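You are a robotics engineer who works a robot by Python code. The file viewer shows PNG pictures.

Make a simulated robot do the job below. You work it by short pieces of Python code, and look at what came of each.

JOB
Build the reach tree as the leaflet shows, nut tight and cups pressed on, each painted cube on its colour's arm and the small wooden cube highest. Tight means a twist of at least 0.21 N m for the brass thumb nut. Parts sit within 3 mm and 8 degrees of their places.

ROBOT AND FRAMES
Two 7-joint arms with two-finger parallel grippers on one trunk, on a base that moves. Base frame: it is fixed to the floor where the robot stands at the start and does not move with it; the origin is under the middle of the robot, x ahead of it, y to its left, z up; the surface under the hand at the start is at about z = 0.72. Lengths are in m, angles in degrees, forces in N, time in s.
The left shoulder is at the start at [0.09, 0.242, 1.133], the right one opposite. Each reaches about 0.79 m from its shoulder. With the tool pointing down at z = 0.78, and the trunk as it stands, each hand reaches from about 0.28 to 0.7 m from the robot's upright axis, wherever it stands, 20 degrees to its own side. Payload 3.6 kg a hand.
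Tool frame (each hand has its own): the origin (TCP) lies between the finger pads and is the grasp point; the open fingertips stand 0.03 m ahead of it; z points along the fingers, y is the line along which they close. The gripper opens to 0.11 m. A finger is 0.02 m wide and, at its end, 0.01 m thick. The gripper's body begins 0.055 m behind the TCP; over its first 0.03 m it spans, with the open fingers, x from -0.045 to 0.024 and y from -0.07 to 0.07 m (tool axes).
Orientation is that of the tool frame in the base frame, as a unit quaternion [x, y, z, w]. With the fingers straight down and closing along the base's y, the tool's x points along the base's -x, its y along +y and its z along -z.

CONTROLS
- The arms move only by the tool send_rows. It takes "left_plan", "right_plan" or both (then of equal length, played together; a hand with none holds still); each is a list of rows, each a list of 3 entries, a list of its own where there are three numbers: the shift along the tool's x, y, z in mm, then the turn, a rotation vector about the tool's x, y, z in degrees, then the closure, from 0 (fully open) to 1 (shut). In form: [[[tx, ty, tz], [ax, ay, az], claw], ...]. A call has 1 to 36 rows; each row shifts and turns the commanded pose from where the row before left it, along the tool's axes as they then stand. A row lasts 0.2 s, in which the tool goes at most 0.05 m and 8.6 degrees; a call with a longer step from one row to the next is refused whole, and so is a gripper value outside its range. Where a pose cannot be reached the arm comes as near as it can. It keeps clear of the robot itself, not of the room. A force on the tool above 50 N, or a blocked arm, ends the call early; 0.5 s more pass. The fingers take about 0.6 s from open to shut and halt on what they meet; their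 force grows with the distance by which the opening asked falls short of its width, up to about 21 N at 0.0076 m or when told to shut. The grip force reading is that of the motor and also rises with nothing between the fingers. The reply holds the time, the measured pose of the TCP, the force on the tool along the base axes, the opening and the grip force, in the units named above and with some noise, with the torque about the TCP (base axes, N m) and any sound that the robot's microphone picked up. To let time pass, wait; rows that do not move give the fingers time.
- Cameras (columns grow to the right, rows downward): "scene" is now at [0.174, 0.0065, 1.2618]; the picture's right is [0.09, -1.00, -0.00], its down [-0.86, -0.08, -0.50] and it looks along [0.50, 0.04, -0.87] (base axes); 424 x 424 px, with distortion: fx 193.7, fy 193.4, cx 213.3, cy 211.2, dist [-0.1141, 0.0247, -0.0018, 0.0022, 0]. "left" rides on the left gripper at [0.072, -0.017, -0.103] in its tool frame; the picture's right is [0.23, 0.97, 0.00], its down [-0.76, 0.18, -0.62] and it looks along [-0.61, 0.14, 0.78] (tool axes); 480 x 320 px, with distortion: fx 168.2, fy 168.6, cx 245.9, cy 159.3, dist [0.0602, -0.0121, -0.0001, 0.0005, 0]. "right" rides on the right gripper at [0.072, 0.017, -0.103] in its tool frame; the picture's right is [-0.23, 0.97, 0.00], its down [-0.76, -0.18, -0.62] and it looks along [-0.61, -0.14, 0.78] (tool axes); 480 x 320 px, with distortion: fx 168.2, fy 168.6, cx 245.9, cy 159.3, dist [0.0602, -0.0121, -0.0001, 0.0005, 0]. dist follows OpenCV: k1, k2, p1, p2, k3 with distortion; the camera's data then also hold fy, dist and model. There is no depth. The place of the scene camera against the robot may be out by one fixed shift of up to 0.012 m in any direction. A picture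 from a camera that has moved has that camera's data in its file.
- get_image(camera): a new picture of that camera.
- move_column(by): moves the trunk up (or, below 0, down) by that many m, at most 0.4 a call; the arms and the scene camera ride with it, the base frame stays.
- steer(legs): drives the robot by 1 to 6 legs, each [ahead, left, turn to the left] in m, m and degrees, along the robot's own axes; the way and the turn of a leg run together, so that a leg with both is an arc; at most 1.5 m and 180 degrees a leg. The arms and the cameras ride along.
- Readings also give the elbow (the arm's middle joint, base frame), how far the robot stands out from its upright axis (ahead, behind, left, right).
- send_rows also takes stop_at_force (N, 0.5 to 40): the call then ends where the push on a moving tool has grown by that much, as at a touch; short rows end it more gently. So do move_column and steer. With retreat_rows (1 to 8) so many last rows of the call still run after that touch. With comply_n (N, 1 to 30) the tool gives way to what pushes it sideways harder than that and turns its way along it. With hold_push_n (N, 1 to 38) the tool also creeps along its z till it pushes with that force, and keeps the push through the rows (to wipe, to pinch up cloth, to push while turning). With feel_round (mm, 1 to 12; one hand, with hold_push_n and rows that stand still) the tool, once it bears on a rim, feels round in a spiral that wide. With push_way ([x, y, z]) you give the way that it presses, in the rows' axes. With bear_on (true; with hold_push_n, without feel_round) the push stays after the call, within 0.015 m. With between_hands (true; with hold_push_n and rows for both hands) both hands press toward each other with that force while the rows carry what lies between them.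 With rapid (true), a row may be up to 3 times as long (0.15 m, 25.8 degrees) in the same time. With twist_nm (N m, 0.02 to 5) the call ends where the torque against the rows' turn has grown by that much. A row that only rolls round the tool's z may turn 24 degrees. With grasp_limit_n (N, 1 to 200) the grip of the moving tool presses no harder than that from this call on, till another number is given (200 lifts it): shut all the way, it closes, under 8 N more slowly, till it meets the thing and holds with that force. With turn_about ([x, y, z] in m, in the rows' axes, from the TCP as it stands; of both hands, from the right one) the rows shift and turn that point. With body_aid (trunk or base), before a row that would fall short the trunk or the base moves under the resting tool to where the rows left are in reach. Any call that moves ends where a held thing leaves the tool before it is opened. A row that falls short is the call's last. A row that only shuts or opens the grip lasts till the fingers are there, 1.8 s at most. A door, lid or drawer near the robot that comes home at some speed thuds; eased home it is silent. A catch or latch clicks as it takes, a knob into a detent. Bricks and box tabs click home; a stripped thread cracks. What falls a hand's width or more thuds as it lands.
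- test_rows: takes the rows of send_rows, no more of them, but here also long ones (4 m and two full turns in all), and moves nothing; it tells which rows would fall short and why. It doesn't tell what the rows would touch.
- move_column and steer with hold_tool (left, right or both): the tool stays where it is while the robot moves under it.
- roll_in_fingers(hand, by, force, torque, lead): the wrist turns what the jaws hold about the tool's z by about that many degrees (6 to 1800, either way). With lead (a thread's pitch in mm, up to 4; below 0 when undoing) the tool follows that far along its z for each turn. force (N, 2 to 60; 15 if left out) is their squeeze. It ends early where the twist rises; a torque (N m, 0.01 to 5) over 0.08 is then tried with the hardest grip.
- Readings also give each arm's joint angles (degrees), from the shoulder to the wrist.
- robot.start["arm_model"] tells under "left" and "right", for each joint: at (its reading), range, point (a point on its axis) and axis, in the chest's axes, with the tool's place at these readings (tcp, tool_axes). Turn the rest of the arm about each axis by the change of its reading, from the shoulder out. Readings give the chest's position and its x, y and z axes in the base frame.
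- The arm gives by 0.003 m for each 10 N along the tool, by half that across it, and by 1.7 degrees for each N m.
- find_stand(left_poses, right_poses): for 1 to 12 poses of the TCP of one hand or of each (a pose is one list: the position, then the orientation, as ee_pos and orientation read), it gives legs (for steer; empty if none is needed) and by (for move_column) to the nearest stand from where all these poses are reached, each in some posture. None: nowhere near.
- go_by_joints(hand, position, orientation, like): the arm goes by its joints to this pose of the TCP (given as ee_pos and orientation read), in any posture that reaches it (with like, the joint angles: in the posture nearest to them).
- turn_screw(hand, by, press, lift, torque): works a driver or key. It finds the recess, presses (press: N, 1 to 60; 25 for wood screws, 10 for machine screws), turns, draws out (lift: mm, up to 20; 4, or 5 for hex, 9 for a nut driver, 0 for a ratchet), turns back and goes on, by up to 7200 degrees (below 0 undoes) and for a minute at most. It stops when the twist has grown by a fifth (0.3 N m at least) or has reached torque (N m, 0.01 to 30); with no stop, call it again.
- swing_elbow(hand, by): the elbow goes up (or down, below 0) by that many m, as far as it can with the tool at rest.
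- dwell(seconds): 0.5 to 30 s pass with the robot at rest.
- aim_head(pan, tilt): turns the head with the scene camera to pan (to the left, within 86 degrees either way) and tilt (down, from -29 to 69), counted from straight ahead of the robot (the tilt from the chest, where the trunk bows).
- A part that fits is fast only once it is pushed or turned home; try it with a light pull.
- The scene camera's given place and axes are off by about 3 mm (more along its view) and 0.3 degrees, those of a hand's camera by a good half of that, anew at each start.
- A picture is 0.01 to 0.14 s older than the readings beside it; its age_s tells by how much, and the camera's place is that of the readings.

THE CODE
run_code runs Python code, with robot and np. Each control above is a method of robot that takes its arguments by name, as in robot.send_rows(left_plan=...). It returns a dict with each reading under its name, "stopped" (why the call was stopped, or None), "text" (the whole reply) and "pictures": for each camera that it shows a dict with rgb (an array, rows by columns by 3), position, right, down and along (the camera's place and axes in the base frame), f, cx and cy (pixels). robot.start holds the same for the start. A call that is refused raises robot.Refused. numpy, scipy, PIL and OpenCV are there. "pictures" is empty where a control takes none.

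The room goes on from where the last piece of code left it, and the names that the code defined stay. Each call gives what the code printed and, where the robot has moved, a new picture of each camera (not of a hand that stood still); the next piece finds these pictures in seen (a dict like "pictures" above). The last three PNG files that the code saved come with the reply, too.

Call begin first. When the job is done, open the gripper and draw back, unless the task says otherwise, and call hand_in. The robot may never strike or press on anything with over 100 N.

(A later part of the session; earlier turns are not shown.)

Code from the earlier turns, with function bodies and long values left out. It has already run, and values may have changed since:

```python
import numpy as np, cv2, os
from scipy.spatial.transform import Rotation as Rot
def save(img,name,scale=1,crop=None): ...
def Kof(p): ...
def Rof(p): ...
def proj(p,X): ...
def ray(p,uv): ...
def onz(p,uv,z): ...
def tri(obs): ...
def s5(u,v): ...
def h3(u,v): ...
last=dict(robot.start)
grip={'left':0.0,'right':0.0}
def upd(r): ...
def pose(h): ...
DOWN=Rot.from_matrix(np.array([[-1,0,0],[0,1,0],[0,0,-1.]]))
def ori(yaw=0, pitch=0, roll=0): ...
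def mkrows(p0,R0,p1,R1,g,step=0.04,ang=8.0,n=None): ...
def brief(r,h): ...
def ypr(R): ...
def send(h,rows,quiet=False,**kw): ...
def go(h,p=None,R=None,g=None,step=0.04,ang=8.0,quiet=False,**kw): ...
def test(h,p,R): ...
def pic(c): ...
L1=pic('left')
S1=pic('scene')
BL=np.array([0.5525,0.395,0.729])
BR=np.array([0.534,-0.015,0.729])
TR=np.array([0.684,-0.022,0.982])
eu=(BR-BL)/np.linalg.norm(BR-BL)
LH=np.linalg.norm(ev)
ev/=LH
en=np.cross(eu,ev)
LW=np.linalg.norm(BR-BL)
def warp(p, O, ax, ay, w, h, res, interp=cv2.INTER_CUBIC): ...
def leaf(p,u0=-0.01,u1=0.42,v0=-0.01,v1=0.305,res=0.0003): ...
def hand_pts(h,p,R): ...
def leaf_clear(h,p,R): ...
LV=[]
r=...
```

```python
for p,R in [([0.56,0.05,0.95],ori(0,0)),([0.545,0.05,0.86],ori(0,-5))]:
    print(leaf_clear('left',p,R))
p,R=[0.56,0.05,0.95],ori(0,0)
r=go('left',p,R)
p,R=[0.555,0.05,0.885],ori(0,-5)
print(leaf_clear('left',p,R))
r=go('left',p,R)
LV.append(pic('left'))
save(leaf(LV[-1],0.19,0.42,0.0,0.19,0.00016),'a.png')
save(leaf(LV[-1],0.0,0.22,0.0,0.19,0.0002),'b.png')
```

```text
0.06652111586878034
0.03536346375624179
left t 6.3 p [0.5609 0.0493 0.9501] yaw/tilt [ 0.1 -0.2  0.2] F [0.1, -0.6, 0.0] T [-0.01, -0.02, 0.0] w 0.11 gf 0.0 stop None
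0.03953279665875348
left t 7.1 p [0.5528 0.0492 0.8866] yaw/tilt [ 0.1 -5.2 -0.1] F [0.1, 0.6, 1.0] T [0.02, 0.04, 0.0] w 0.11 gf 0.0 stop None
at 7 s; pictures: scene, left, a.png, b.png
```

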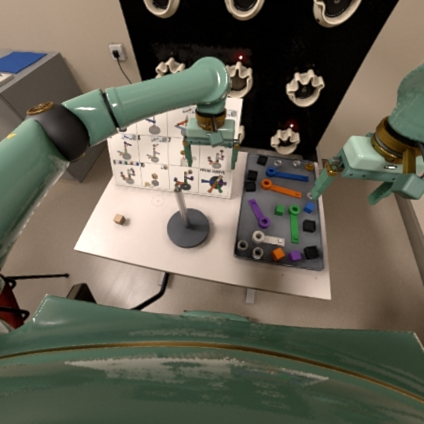

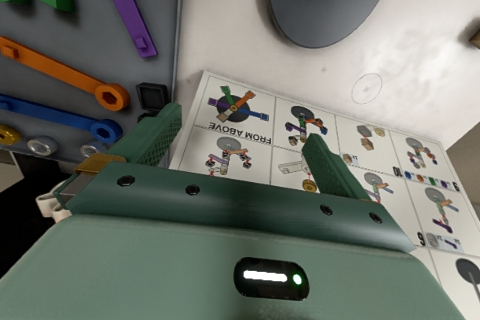

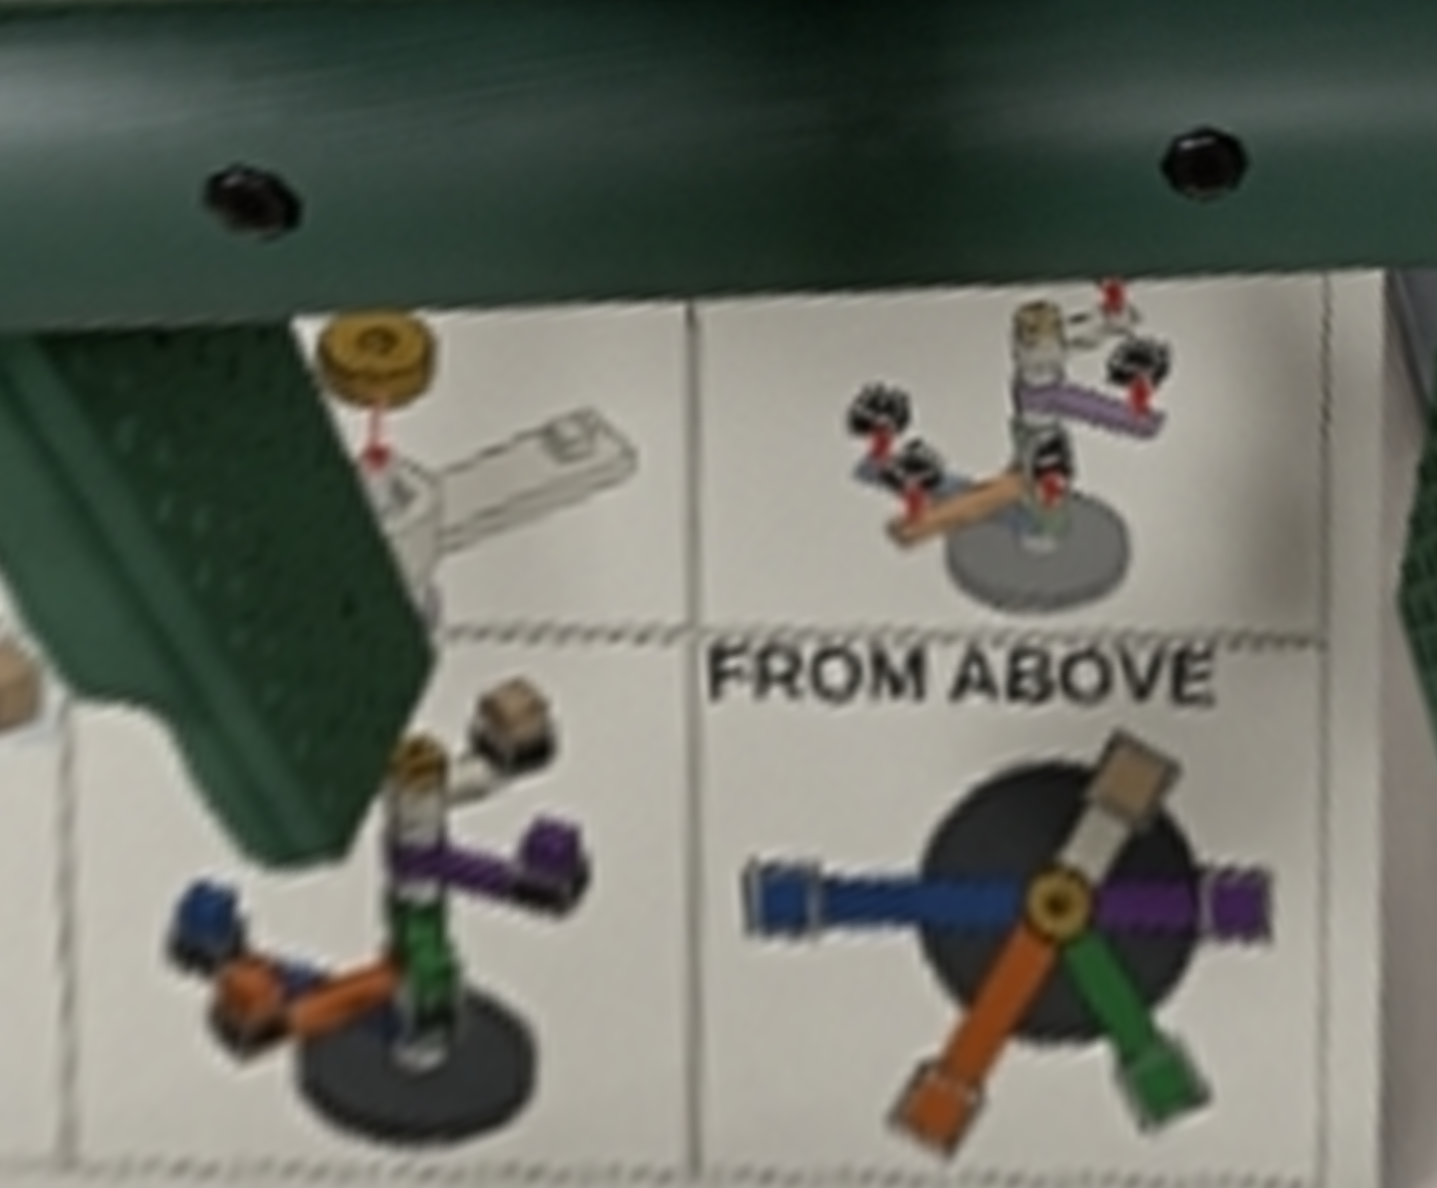

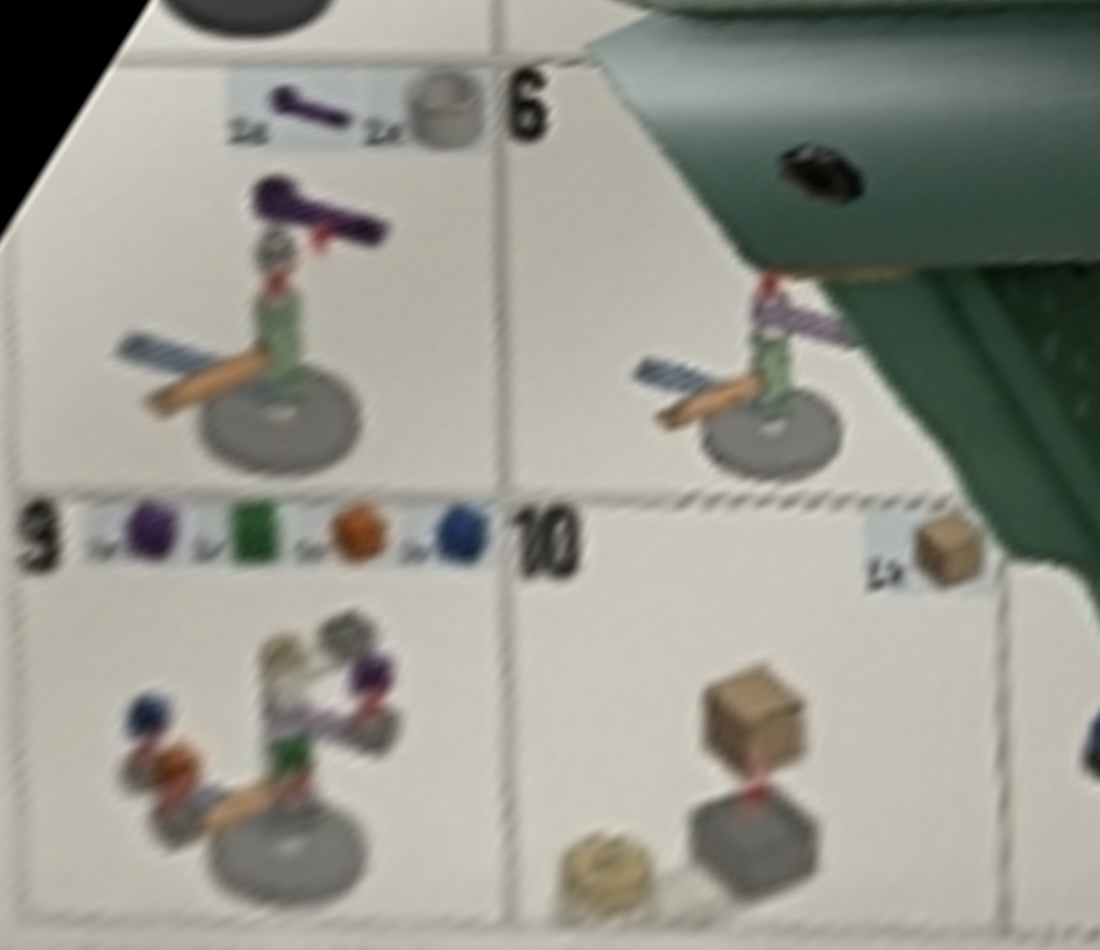

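```python
r=go('left',[0.55,0.07,1.03],ori(0,0))
r=go('left',[0.45,0.12,1.03],ori(0,0))
PV=[pic('left')]
r=go('left',[0.40,0.12,1.03],ori(0,-15))
PV.append(pic('left'))
save(PV[0],'a.png',3); save(PV[1],'b.png',3)
```

```text
left t 8.9 p [0.5507 0.0695 1.0272] yaw/tilt [-0.1  0.  -0.2] F [-0.3, 0.1, 0.8] T [0.03, 0.03, 0.0] w 0.11 gf 0.1 stop None
left t 10.0 p [0.4476 0.1203 1.0312] yaw/tilt [-0.2  0.5  0.1] F [0.6, 0.3, -0.2] T [0.06, -0.03, 0.0] w 0.11 gf 0.1 stop None
left t 10.7 p [0.3993 0.1199 1.0301] yaw/tilt [  0.3 -14.9  -0.2] F [0.1, 0.0, 0.8] T [-0.02, 0.02, 0.01] w 0.11 gf 0.1 stop None
at 11 s; pictures: scene, left, a.png, b.png
```

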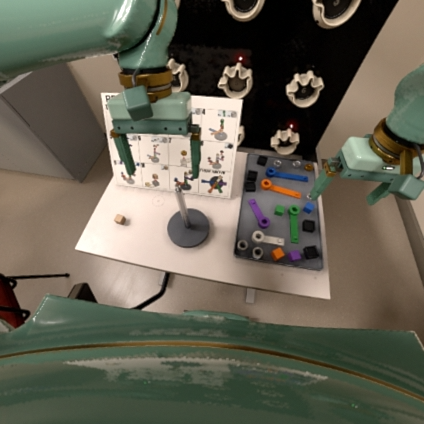

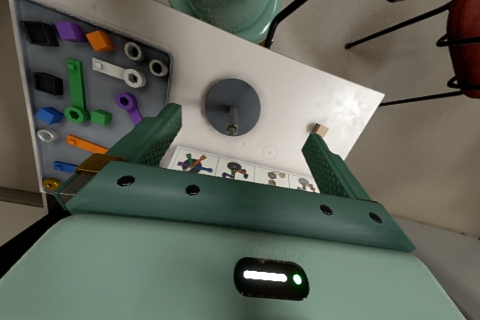

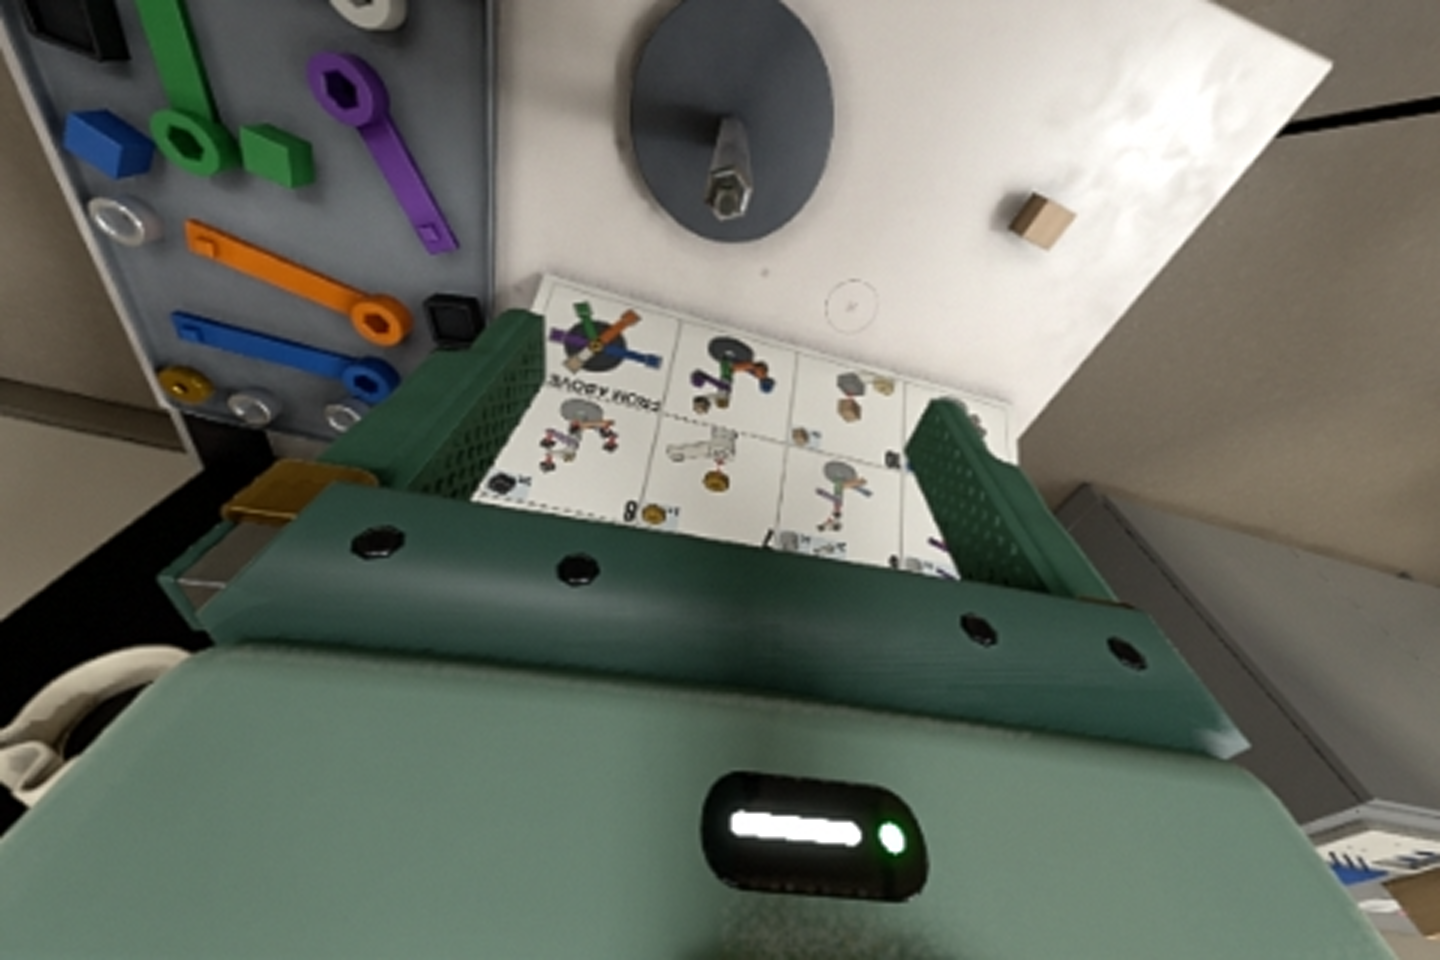

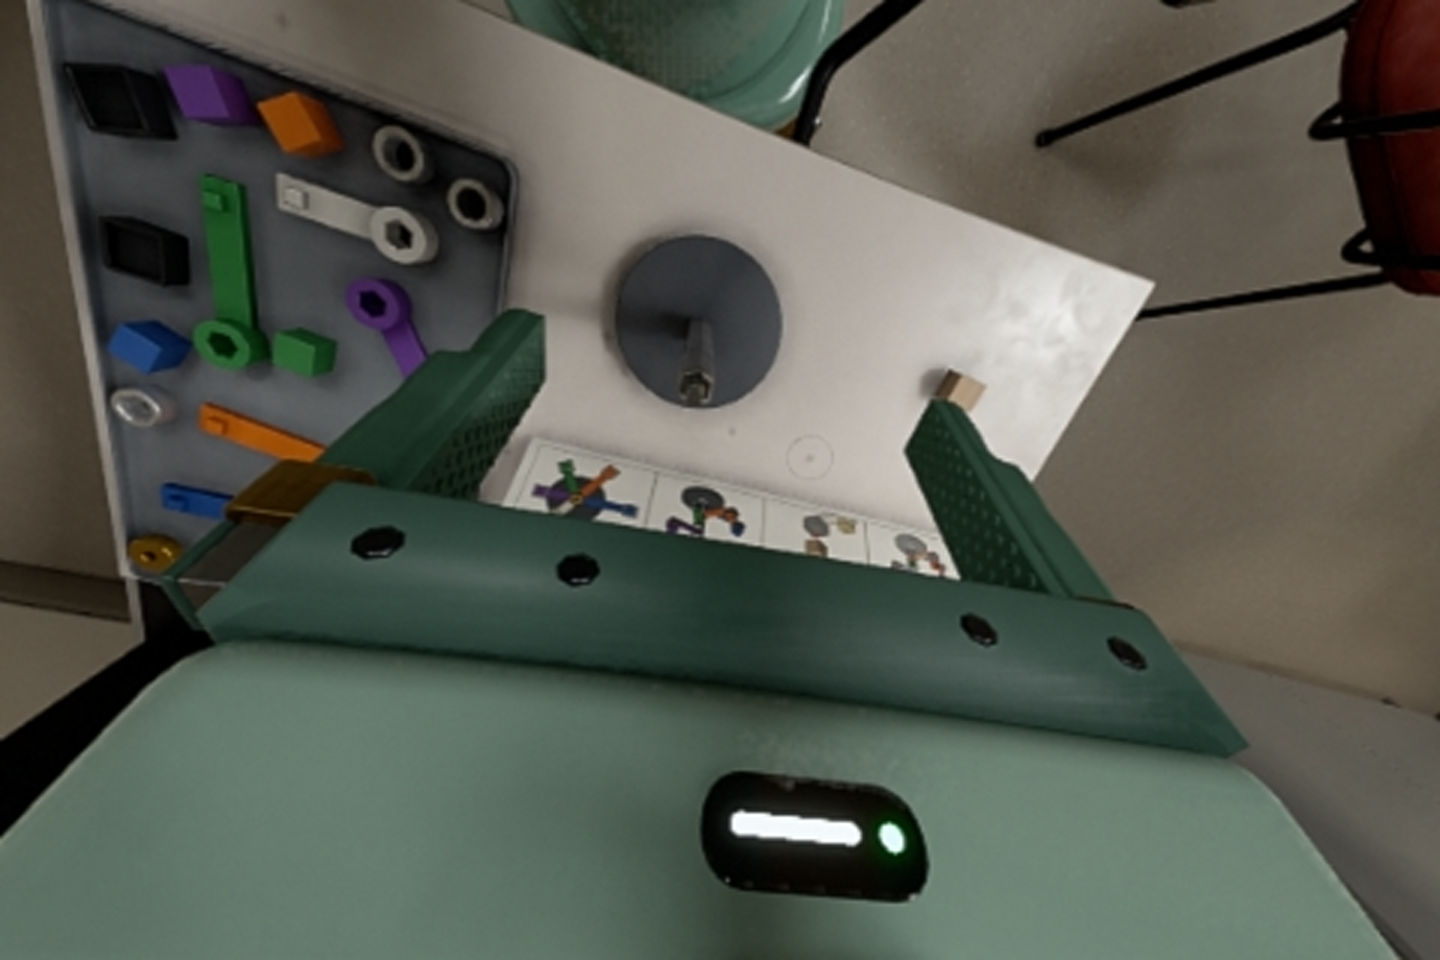

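```python
print(tri([(PV[0],h3(727,203)),(PV[1],h3(696,393)),(S1,(150+215/8-.5,160+208/8-.5))]))
r=robot.get_image(camera='left'); print(r['text']); print(r.keys())
r=upd(robot.dwell(seconds=1)); brief(r,'left')
```

```text
(array([0.4108, 0.1073, 0.9409]), [[-0.3, 0.1], [-1.6, 0.5], [-1.1, 0.5]])
taken
dict_keys(['stopped', 'text', 'taken', 'pictures'])
left t 11.7 p [0.3994 0.1199 1.03  ] yaw/tilt [  0.1 -15.2   0. ] F [0.3, 0.9, 0.0] T [-0.01, 0.0, 0.01] w 0.11 gf 0.1 stop None
at 12 s; pictures: scene
```

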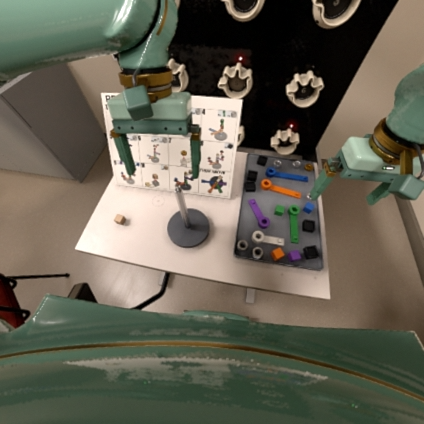

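```python
def still(h,n=2,quiet=True): return send(h,[[[0,0,0],[0,0,0],grip[h]]]*n,quiet)
def goto(h,p=None,R=None,g=None,tol=0.0004,atol=0.3,it=3,quiet=False,**kw):
    p0,R0=pose(h)
    p=p0 if p is None else np.array(p,float); R=R0 if R is None else R
    r=go(h,p,R,g,quiet=True,**kw)
    for i in range(it):
        if r['stopped']: break
        r=still(h,1)
        p1,R1=pose(h)
        if np.linalg.norm(p1-p)<tol and np.degrees((R1.inv()*R).magnitude())<atol: break
        r=go(h,p,R,quiet=True)
    if not quiet: brief(r,h)
    return r
tgt=np.array([0.43,0.107,0.985])
r=go('left',tgt,ori(0,0))
for i in range(3): r=still('left',1,False)
for i in range(3):
    r=go('left',tgt,ori(0,0)); r=still('left',1,False)
PV.append(pic('left'))
save(PV[-1],'a.png',8,(180,20,300,140))
```

```text
left t 12.6 p [0.4311 0.108  0.9855] yaw/tilt [ 0.2 -0.2 -0.1] F [-0.5, -0.1, 0.2] T [0.01, -0.01, 0.01] w 0.11 gf 0.1 stop None
left t 12.8 p [0.4307 0.1079 0.9858] yaw/tilt [ 0.2 -0.1 -0.1] F [0.3, 0.3, -0.2] T [-0.04, -0.02, 0.01] w 0.11 gf 0.0 stop None
left t 13.1 p [0.4307 0.1079 0.9857] yaw/tilt [ 0.2 -0.1 -0.2] F [0.5, 0.1, -1.0] T [0.01, -0.01, -0.02] w 0.11 gf 0.0 stop None
left t 13.4 p [0.4308 0.1079 0.9856] yaw/tilt [ 0.2 -0.1 -0.2] F [-0.1, 0.2, -0.2] T [-0.01, 0.0, 0.02] w 0.11 gf 0.1 stop None
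left t 13.9 p [0.4299 0.1062 0.9845] yaw/tilt [-0.2 -0.1  0.3] F [0.3, -0.2, 0.0] T [0.01, 0.04, -0.02] w 0.11 gf 0.1 stop None
left t 14.2 p [0.4299 0.1063 0.9845] yaw/tilt [-0.3 -0.1  0.3] F [0.2, 0.2, 0.3] T [-0.04, 0.0, -0.03] w 0.11 gf 0.1 stop None
left t 14.6 p [0.4301 0.1063 0.985 ] yaw/tilt [ 0.2  0.3 -0.1] F [-0.2, -0.1, -0.7] T [-0.02, 0.03, 0.01] w 0.11 gf 0.0 stop None
left t 14.8 p [0.4301 0.1063 0.985 ] yaw/tilt [ 0.2  0.3 -0.1] F [-0.6, -0.2, 0.0] T [0.0, -0.04, -0.02] w 0.11 gf 0.0 stop None
left t 15.3 p [0.4312 0.1081 0.9859] yaw/tilt [ 0.5 -0.1 -0.3] F [0.0, 0.1, -0.2] T [0.02, 0.0, 0.02] w 0.11 gf 0.1 stop None
left t 15.6 p [0.4311 0.108  0.9859] yaw/tilt [ 0.3 -0.1 -0.2] F [-0.9, 0.1, -0.3] T [0.01, 0.0, -0.03] w 0.11 gf 0.0 stop None
at 16 s; pictures: scene, left, a.png
```

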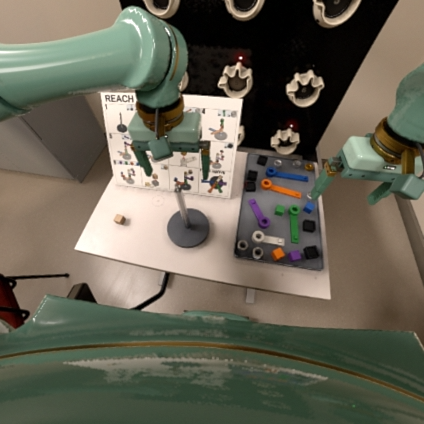

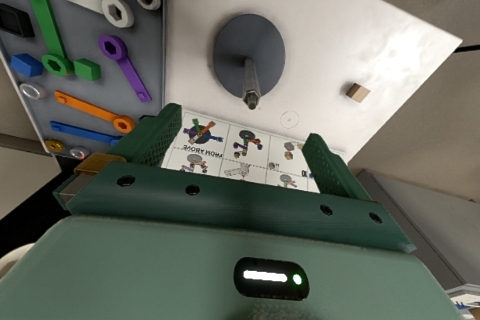

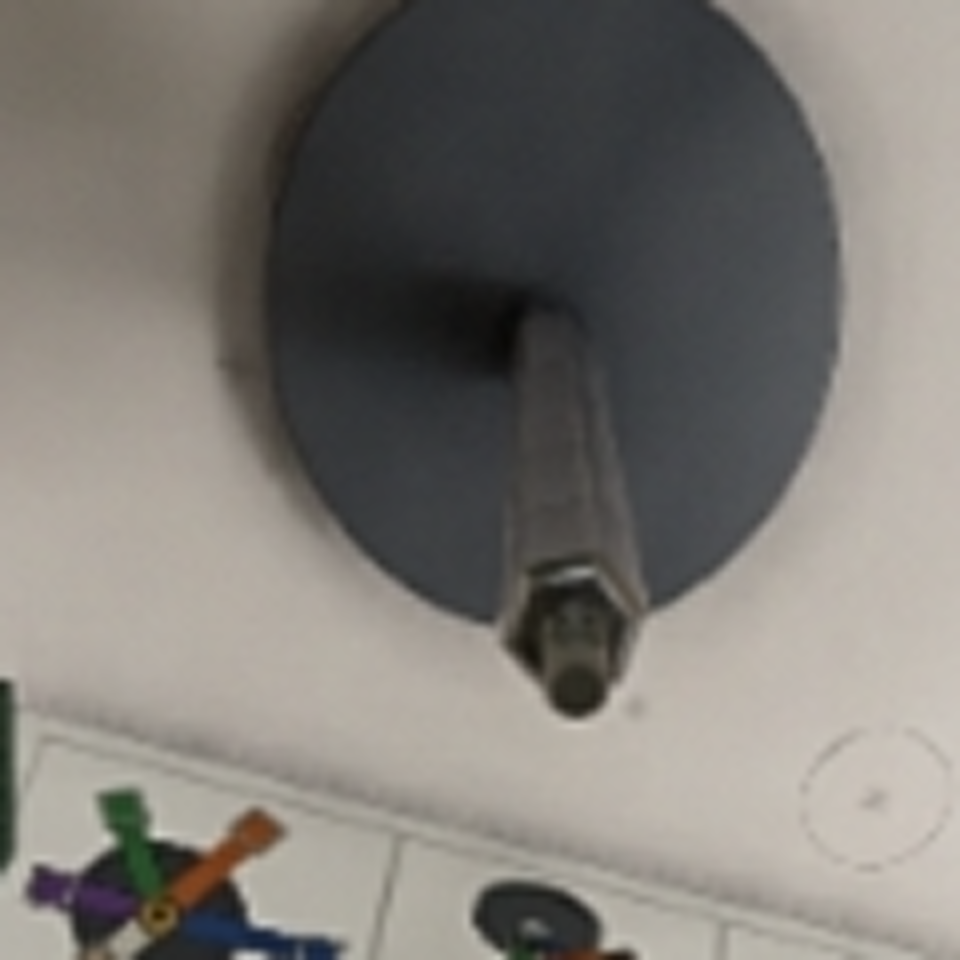

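```python
def goto(h,p=None,R=None,g=None,tol=0.0005,atol=0.35,it=4,gain=0.5,quiet=False,**kw):
    p0,R0=pose(h)
    p=p0 if p is None else np.array(p,float); R=R0 if R is None else R
    r=go(h,p,R,g,quiet=True,**kw)
    for i in range(it+1):
        if r['stopped']: break
        r=still(h,1)
        p1,R1=pose(h)
        if i==it or (np.linalg.norm(p1-p)<tol and np.degrees((R1.inv()*R).magnitude())<atol): break
        r=go(h,p1+gain*(p-p1),R1*Rot.from_rotvec(gain*(R1.inv()*R).as_rotvec()),quiet=True)
    if not quiet: brief(r,h)
    return r
def snap(h,n=3):
    # average n pictures of a still camera, with mean pose
    ims=[];ps=[];Rs=[];tp=[];tq=[]
    for i in range(n):
        still(h,1); p=pic(h); ims.append(p['rgb'].astype(float)); ps.append(p['position']); Rs.append(Rof(p))
        a,b=pose(h); tp.append(a); tq.append(b.as_quat())
    q=dict(p); q['rgb']=np.clip(np.mean(ims,0)+.5,0,255).astype(np.uint8); q['position']=np.mean(ps,0)
    M=Rot.from_matrix(np.array(Rs)).mean().as_matrix(); q['right'],q['down'],q['along']=M.T
    q['tp']=np.mean(tp,0); q['tR']=Rot.from_quat(np.array(tq)).mean(); q['hand']=h
    return q
POST=np.array([0.411,0.107,0.941])
CL=[]
for yaw,pit,off in [(0,0,(0.0,0,0.025)),(-45,0,(0.01,-0.01,0.025)),(-90,0,(0.0,-0.0,0.025)),(-90,25,(0,0,0.04)),(-40,30,(0,0,0.04)),(0,25,(0,0,0.04)),(45,0,(0.01,0.01,0.03)),(45,-20,(0.0,0.0,0.04))]:
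    R=ori(yaw,pit); p=POST+off
    t=robot.test_rows(left_plan=mkrows(*pose('left'),p,R,0.))
    print(t['text'][:200], leaf_clear('left',p,R))
    if 'every row' not in t['text']: continue
    go('left',p,R); CL.append(snap('left'))
def sheet(ps,X,half=40,scale=5,cols=4):
    tiles=[]
    for p in ps:
        u,v=np.round(proj(p,X)[0]).astype(int)
        im=cv2.copyMakeBorder(p['rgb'],200,200,200,200,cv2.BORDER_CONSTANT)
        u=np.clip(u,-100,580);v=np.clip(v,-100,420)
        tiles.append(cv2.resize(im[v+200-half:v+200+half,u+200-half:u+200+half],None,fx=scale,fy=scale,interpolation=cv2.INTER_CUBIC))
    while len(tiles)%cols: tiles.append(np.zeros_like(tiles[0]))
    return np.vstack([np.hstack(tiles[i:i+cols]) for i in range(0,len(tiles),cols)])
save(sheet(CL,POST-[0,0,0.012],25,8),'a.png')
for c in CL: print(c['tR'].inv().apply(c['position']-c['tp']), np.degrees((c['tR'].inv()*Rot.from_matrix(Rof(c))).as_rotvec()))
```

```text
every row is in reach 0.2048974642726244
left t 16.4 p [0.4126 0.1092 0.9651] yaw/tilt [-0.2 -0.2  0.5] F [0.2, 0.0, 0.2] T [0.04, -0.01, 0.01] w 0.11 gf 0.1 stop None
every row is in reach 0.1624369090634125
left t 18.9 p [0.4172 0.0961 0.9679] yaw/tilt [-45.4   0.4   0. ] F [0.6, -0.2, 0.0] T [0.0, -0.02, -0.01] w 0.11 gf 0.2 stop None
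every row is in reach 0.15896060219474875
left t 21.3 p [0.4113 0.1052 0.9648] yaw/tilt [-90.1   0.2  -0.2] F [0.0, 0.2, 0.0] T [0.0, 0.02, -0.03] w 0.11 gf 0.1 stop None
every row is in reach 0.16614163880749463
left t 23.4 p [0.4111 0.1083 0.9818] yaw/tilt [-89.9  24.8  -0. ] F [0.0, 0.4, 0.0] T [-0.01, -0.02, 0.02] w 0.11 gf 0.0 stop None
every row is in reach 0.17766083240410935
left t 26.3 p [0.4105 0.1052 0.981 ] yaw/tilt [-39.7  30.2  -0.2] F [1.1, -0.5, -0.2] T [-0.03, 0.02, 0.05] w 0.11 gf 0.0 stop None
every row is in reach 0.2060582919586776
left t 28.8 p [0.4099 0.108  0.9811] yaw/tilt [-0.1 25.   0. ] F [0.8, 0.1, -0.8] T [-0.02, -0.01, 0.0] w 0.11 gf 0.1 stop None
every row is in reach 0.16269431191960337
left t 31.5 p [0.4224 0.1147 0.9706] yaw/tilt [45.  -0.4  0. ] F [0.1, -0.7, -0.8] T [-0.01, -0.02, -0.02] w 0.11 gf 0.0 stop None
every row is in reach 0.17765884032086393
left t 33.5 p [0.4107 0.1096 0.9831] yaw/tilt [ 45.  -20.    0.1] F [-0.4, -0.6, 0.9] T [0.02, -0.04, 0.05] w 0.11 gf 0.1 stop None
[ 0.074  -0.0169 -0.1046] [-32.3776 -25.936   73.819 ]
[ 0.0707 -0.018  -0.1021] [-32.5165 -25.7715  73.6889]
[ 0.073  -0.0157 -0.1029] [-32.5153 -25.7011  73.8082]
[ 0.0716 -0.0165 -0.1033] [-32.3893 -25.9001  73.7736]
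[ 0.0716 -0.0167 -0.1027] [-32.4853 -25.8877  73.7612]
[ 0.0723 -0.0177 -0.1032] [-32.6392 -25.7948  73.7566]
[ 0.0721 -0.0157 -0.1029] [-32.556  -25.7165  73.7431]
[ 0.0711 -0.0168 -0.1026] [-32.3903 -25.9642  73.7249]
at 34 s; pictures: scene, left, a.png
```

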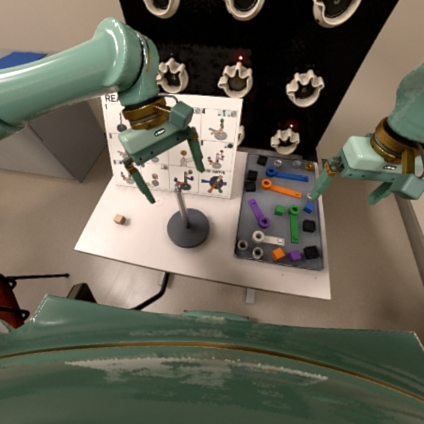

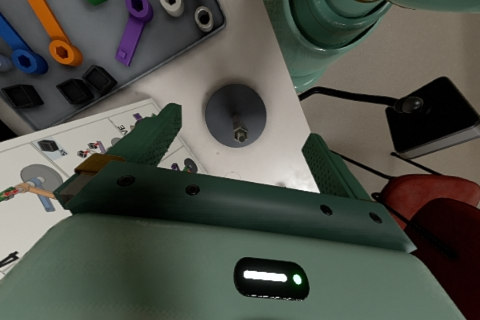

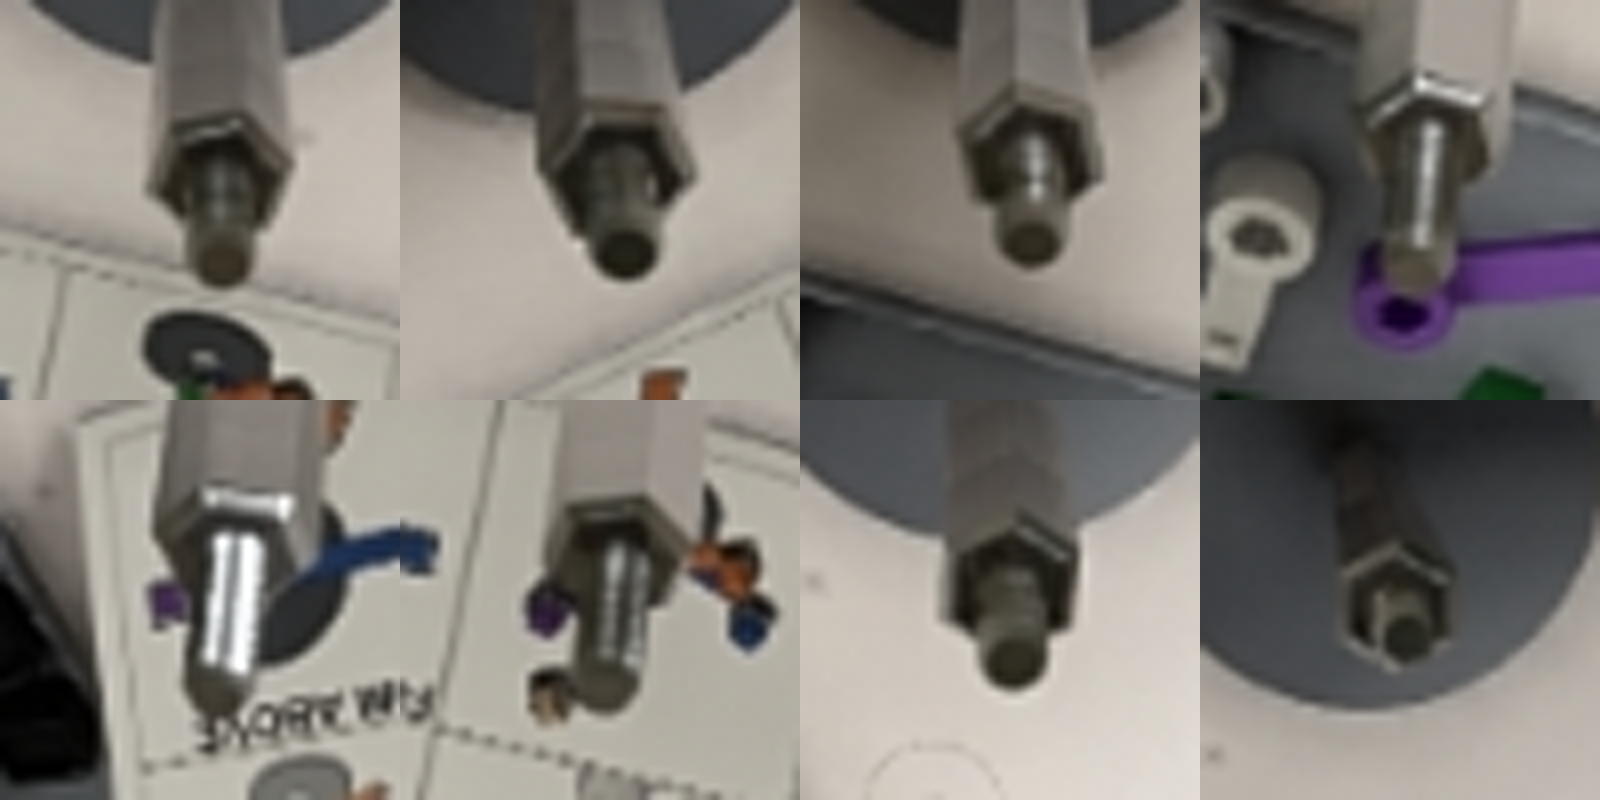

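```python
nom={'left':np.array([0.072,-0.017,-0.103]),'right':np.array([0.072,0.017,-0.103])}
for c in CL: print(np.round((c['position']-c['tp']-c['tR'].apply(nom['left']))*1000,1), c['tp'])
tips=[(220,262),(624,256),(1028,243),(1415,272),(220,697),(605,690),(1013,663),(1405,636)]
def unsheet(ps,X,pts,half,scale,cols=4):
    out=[]
    for i,(p,(a,b)) in enumerate(zip(ps,pts)):
        u,v=np.round(proj(p,X)[0]).astype(int)
        a-=(i%cols)*2*half*scale; b-=(i//cols)*2*half*scale
        out.append(((a+.5)/scale-.5+u-half,(b+.5)/scale-.5+v-half))
    return out
uvs=unsheet(CL,POST-[0,0,0.012],tips,25,8)
print(tri(list(zip(CL,uvs))))
Rm={'left':Rot.from_matrix(np.array([(c['tR'].inv()*Rot.from_matrix(Rof(c))).as_matrix() for c in CL])).mean()}
def fromtcp(c,t=None,Rc=None):
    h=c['hand']; q=dict(c); q['position']=c['tp']+c['tR'].apply(nom[h] if t is None else t)
    q['right'],q['down'],q['along']=(c['tR']*(Rm[h] if Rc is None else Rc)).as_matrix().T; return q
print(tri(list(zip([fromtcp(c) for c in CL],uvs))))
for i in range(6):
    r=still('left',1); p=pic('left'); print(last['left_ee_pos'],last['left_orientation'],p['position'],p['along'])
```

```text
[-2.   0.1  1.6] [0.4127 0.1092 0.9653]
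[ 0.2 -1.6 -0.9] [0.4173 0.0962 0.9678]
[ 1.3  1.  -0.1] [0.4113 0.1049 0.9647]
[ 0.5 -0.2  0.4] [0.4122 0.1094 0.9801]
[ 0.5 -0.1 -0. ] [0.4104 0.1051 0.9809]
[-0.4 -0.7  0.1] [0.4101 0.1079 0.981 ]
[-1.   0.8 -0.1] [0.4221 0.1146 0.9709]
[ 0.3  0.7 -0.7] [0.4106 0.1096 0.983 ]
(array([0.4126, 0.1087, 0.9401]), [[-0.8, 0.6], [0.7, -0.2], [-1.3, -0.2], [-0.7, 0.0], [-0.3, -0.8], [0.2, 0.1], [-1.0, 0.8], [-0.3, 0.3]])
(array([0.4125, 0.1086, 0.9401]), [[-0.6, -0.6], [-0.8, 0.4], [0.7, -1.2], [-0.5, 0.6], [-0.3, -0.3], [-0.2, -0.1], [0.9, 0.8], [-0.7, 0.8]])
[0.4106, 0.1096, 0.983] [-0.377, 0.91, -0.064, -0.16] [0.4001 0.0747 1.1035] [ 0.116   0.3176 -0.9411]
[0.4106, 0.1096, 0.983] [-0.377, 0.91, -0.064, -0.16] [0.4001 0.0747 1.1034] [ 0.116   0.3176 -0.9411]
[0.4106, 0.1096, 0.983] [-0.377, 0.91, -0.064, -0.16] [0.4001 0.0747 1.1035] [ 0.116   0.3176 -0.9411]
[0.4106, 0.1096, 0.983] [-0.377, 0.91, -0.064, -0.16] [0.4001 0.0747 1.1035] [ 0.116   0.3176 -0.9411]
[0.4106, 0.1096, 0.983] [-0.377, 0.91, -0.064, -0.16] [0.4001 0.0748 1.1034] [ 0.116   0.3176 -0.9411]
[0.4106, 0.1096, 0.9829] [-0.377, 0.91, -0.064, -0.16] [0.4001 0.0748 1.1034] [ 0.116   0.3176 -0.9411]
at 36 s; pictures: scene
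```

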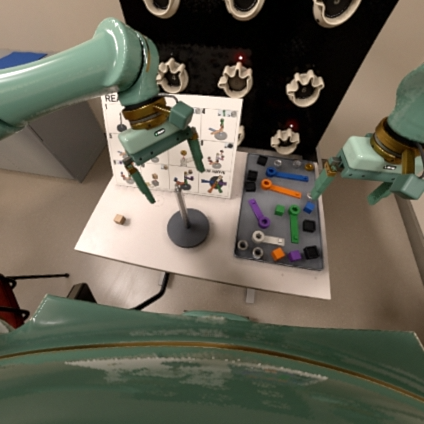

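```python
go('left',[0.40,0.16,1.03],ori(0,0))
go('left',[0.42,0.34,1.0],ori(0,0)); CL.append(snap('left'))
CR=[]
for p,yaw,pit in [((0.38,-0.15,0.90),0,-12),((0.47,-0.17,0.89),0,-12),((0.56,-0.18,0.89),0,-10),((0.63,-0.18,0.88),0,0)]:
    R=ori(yaw,pit)
    t=robot.test_rows(right_plan=mkrows(*pose('right'),p,R,0.))
    print(t['text'][:300], leaf_clear('right',p,R))
    if 'every row' not in t['text']: continue
    go('right',p,R); CR.append(snap('right'))
for i,c in enumerate([CR[0],CR[2],CR[-1]]): save(c,'abc'[i]+'.png',4,(60,0,440,200))
```

```text
left t 37.9 p [0.3996 0.1599 1.0269] yaw/tilt [ 0.1  0.5 -0.2] F [0.1, -0.1, 0.6] T [0.0, -0.01, 0.01] w 0.11 gf 0.1 stop None
left t 39.4 p [0.4194 0.3392 1.0018] yaw/tilt [ 0.  -0.3  0.1] F [-0.6, 0.5, 0.0] T [0.03, -0.03, -0.02] w 0.11 gf 0.1 stop None
every row is in reach 0.202600794897579
right t 41.6 p [ 0.379  -0.1504  0.9004] yaw/tilt [ -0.1 -12.   -0.1] F [-0.1, -0.5, -0.1] T [0.03, 0.02, 0.0] w 0.1101 gf 0.1 stop None
every row is in reach 0.1353086913357574
right t 43.7 p [ 0.4692 -0.1696  0.8904] yaw/tilt [ -0.1 -12.   -0.1] F [-0.6, 0.3, 0.2] T [-0.03, -0.02, -0.01] w 0.1101 gf 0.1 stop None
every row is in reach 0.09259085914983405
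right t 45.8 p [ 0.5588 -0.1805  0.8882] yaw/tilt [  0.1 -10.    0.2] F [0.3, -0.1, -0.4] T [0.0, -0.01, 0.02] w 0.1101 gf 0.0 stop None
every row is in reach 0.0832843113912458
right t 47.6 p [ 0.6301 -0.1803  0.882 ] yaw/tilt [ 0.2 -0.3  0. ] F [-0.4, -0.3, 0.1] T [0.0, 0.03, 0.0] w 0.1101 gf 0.1 stop None
at 49 s; pictures: scene, right, left, a.png, b.png, c.png
```

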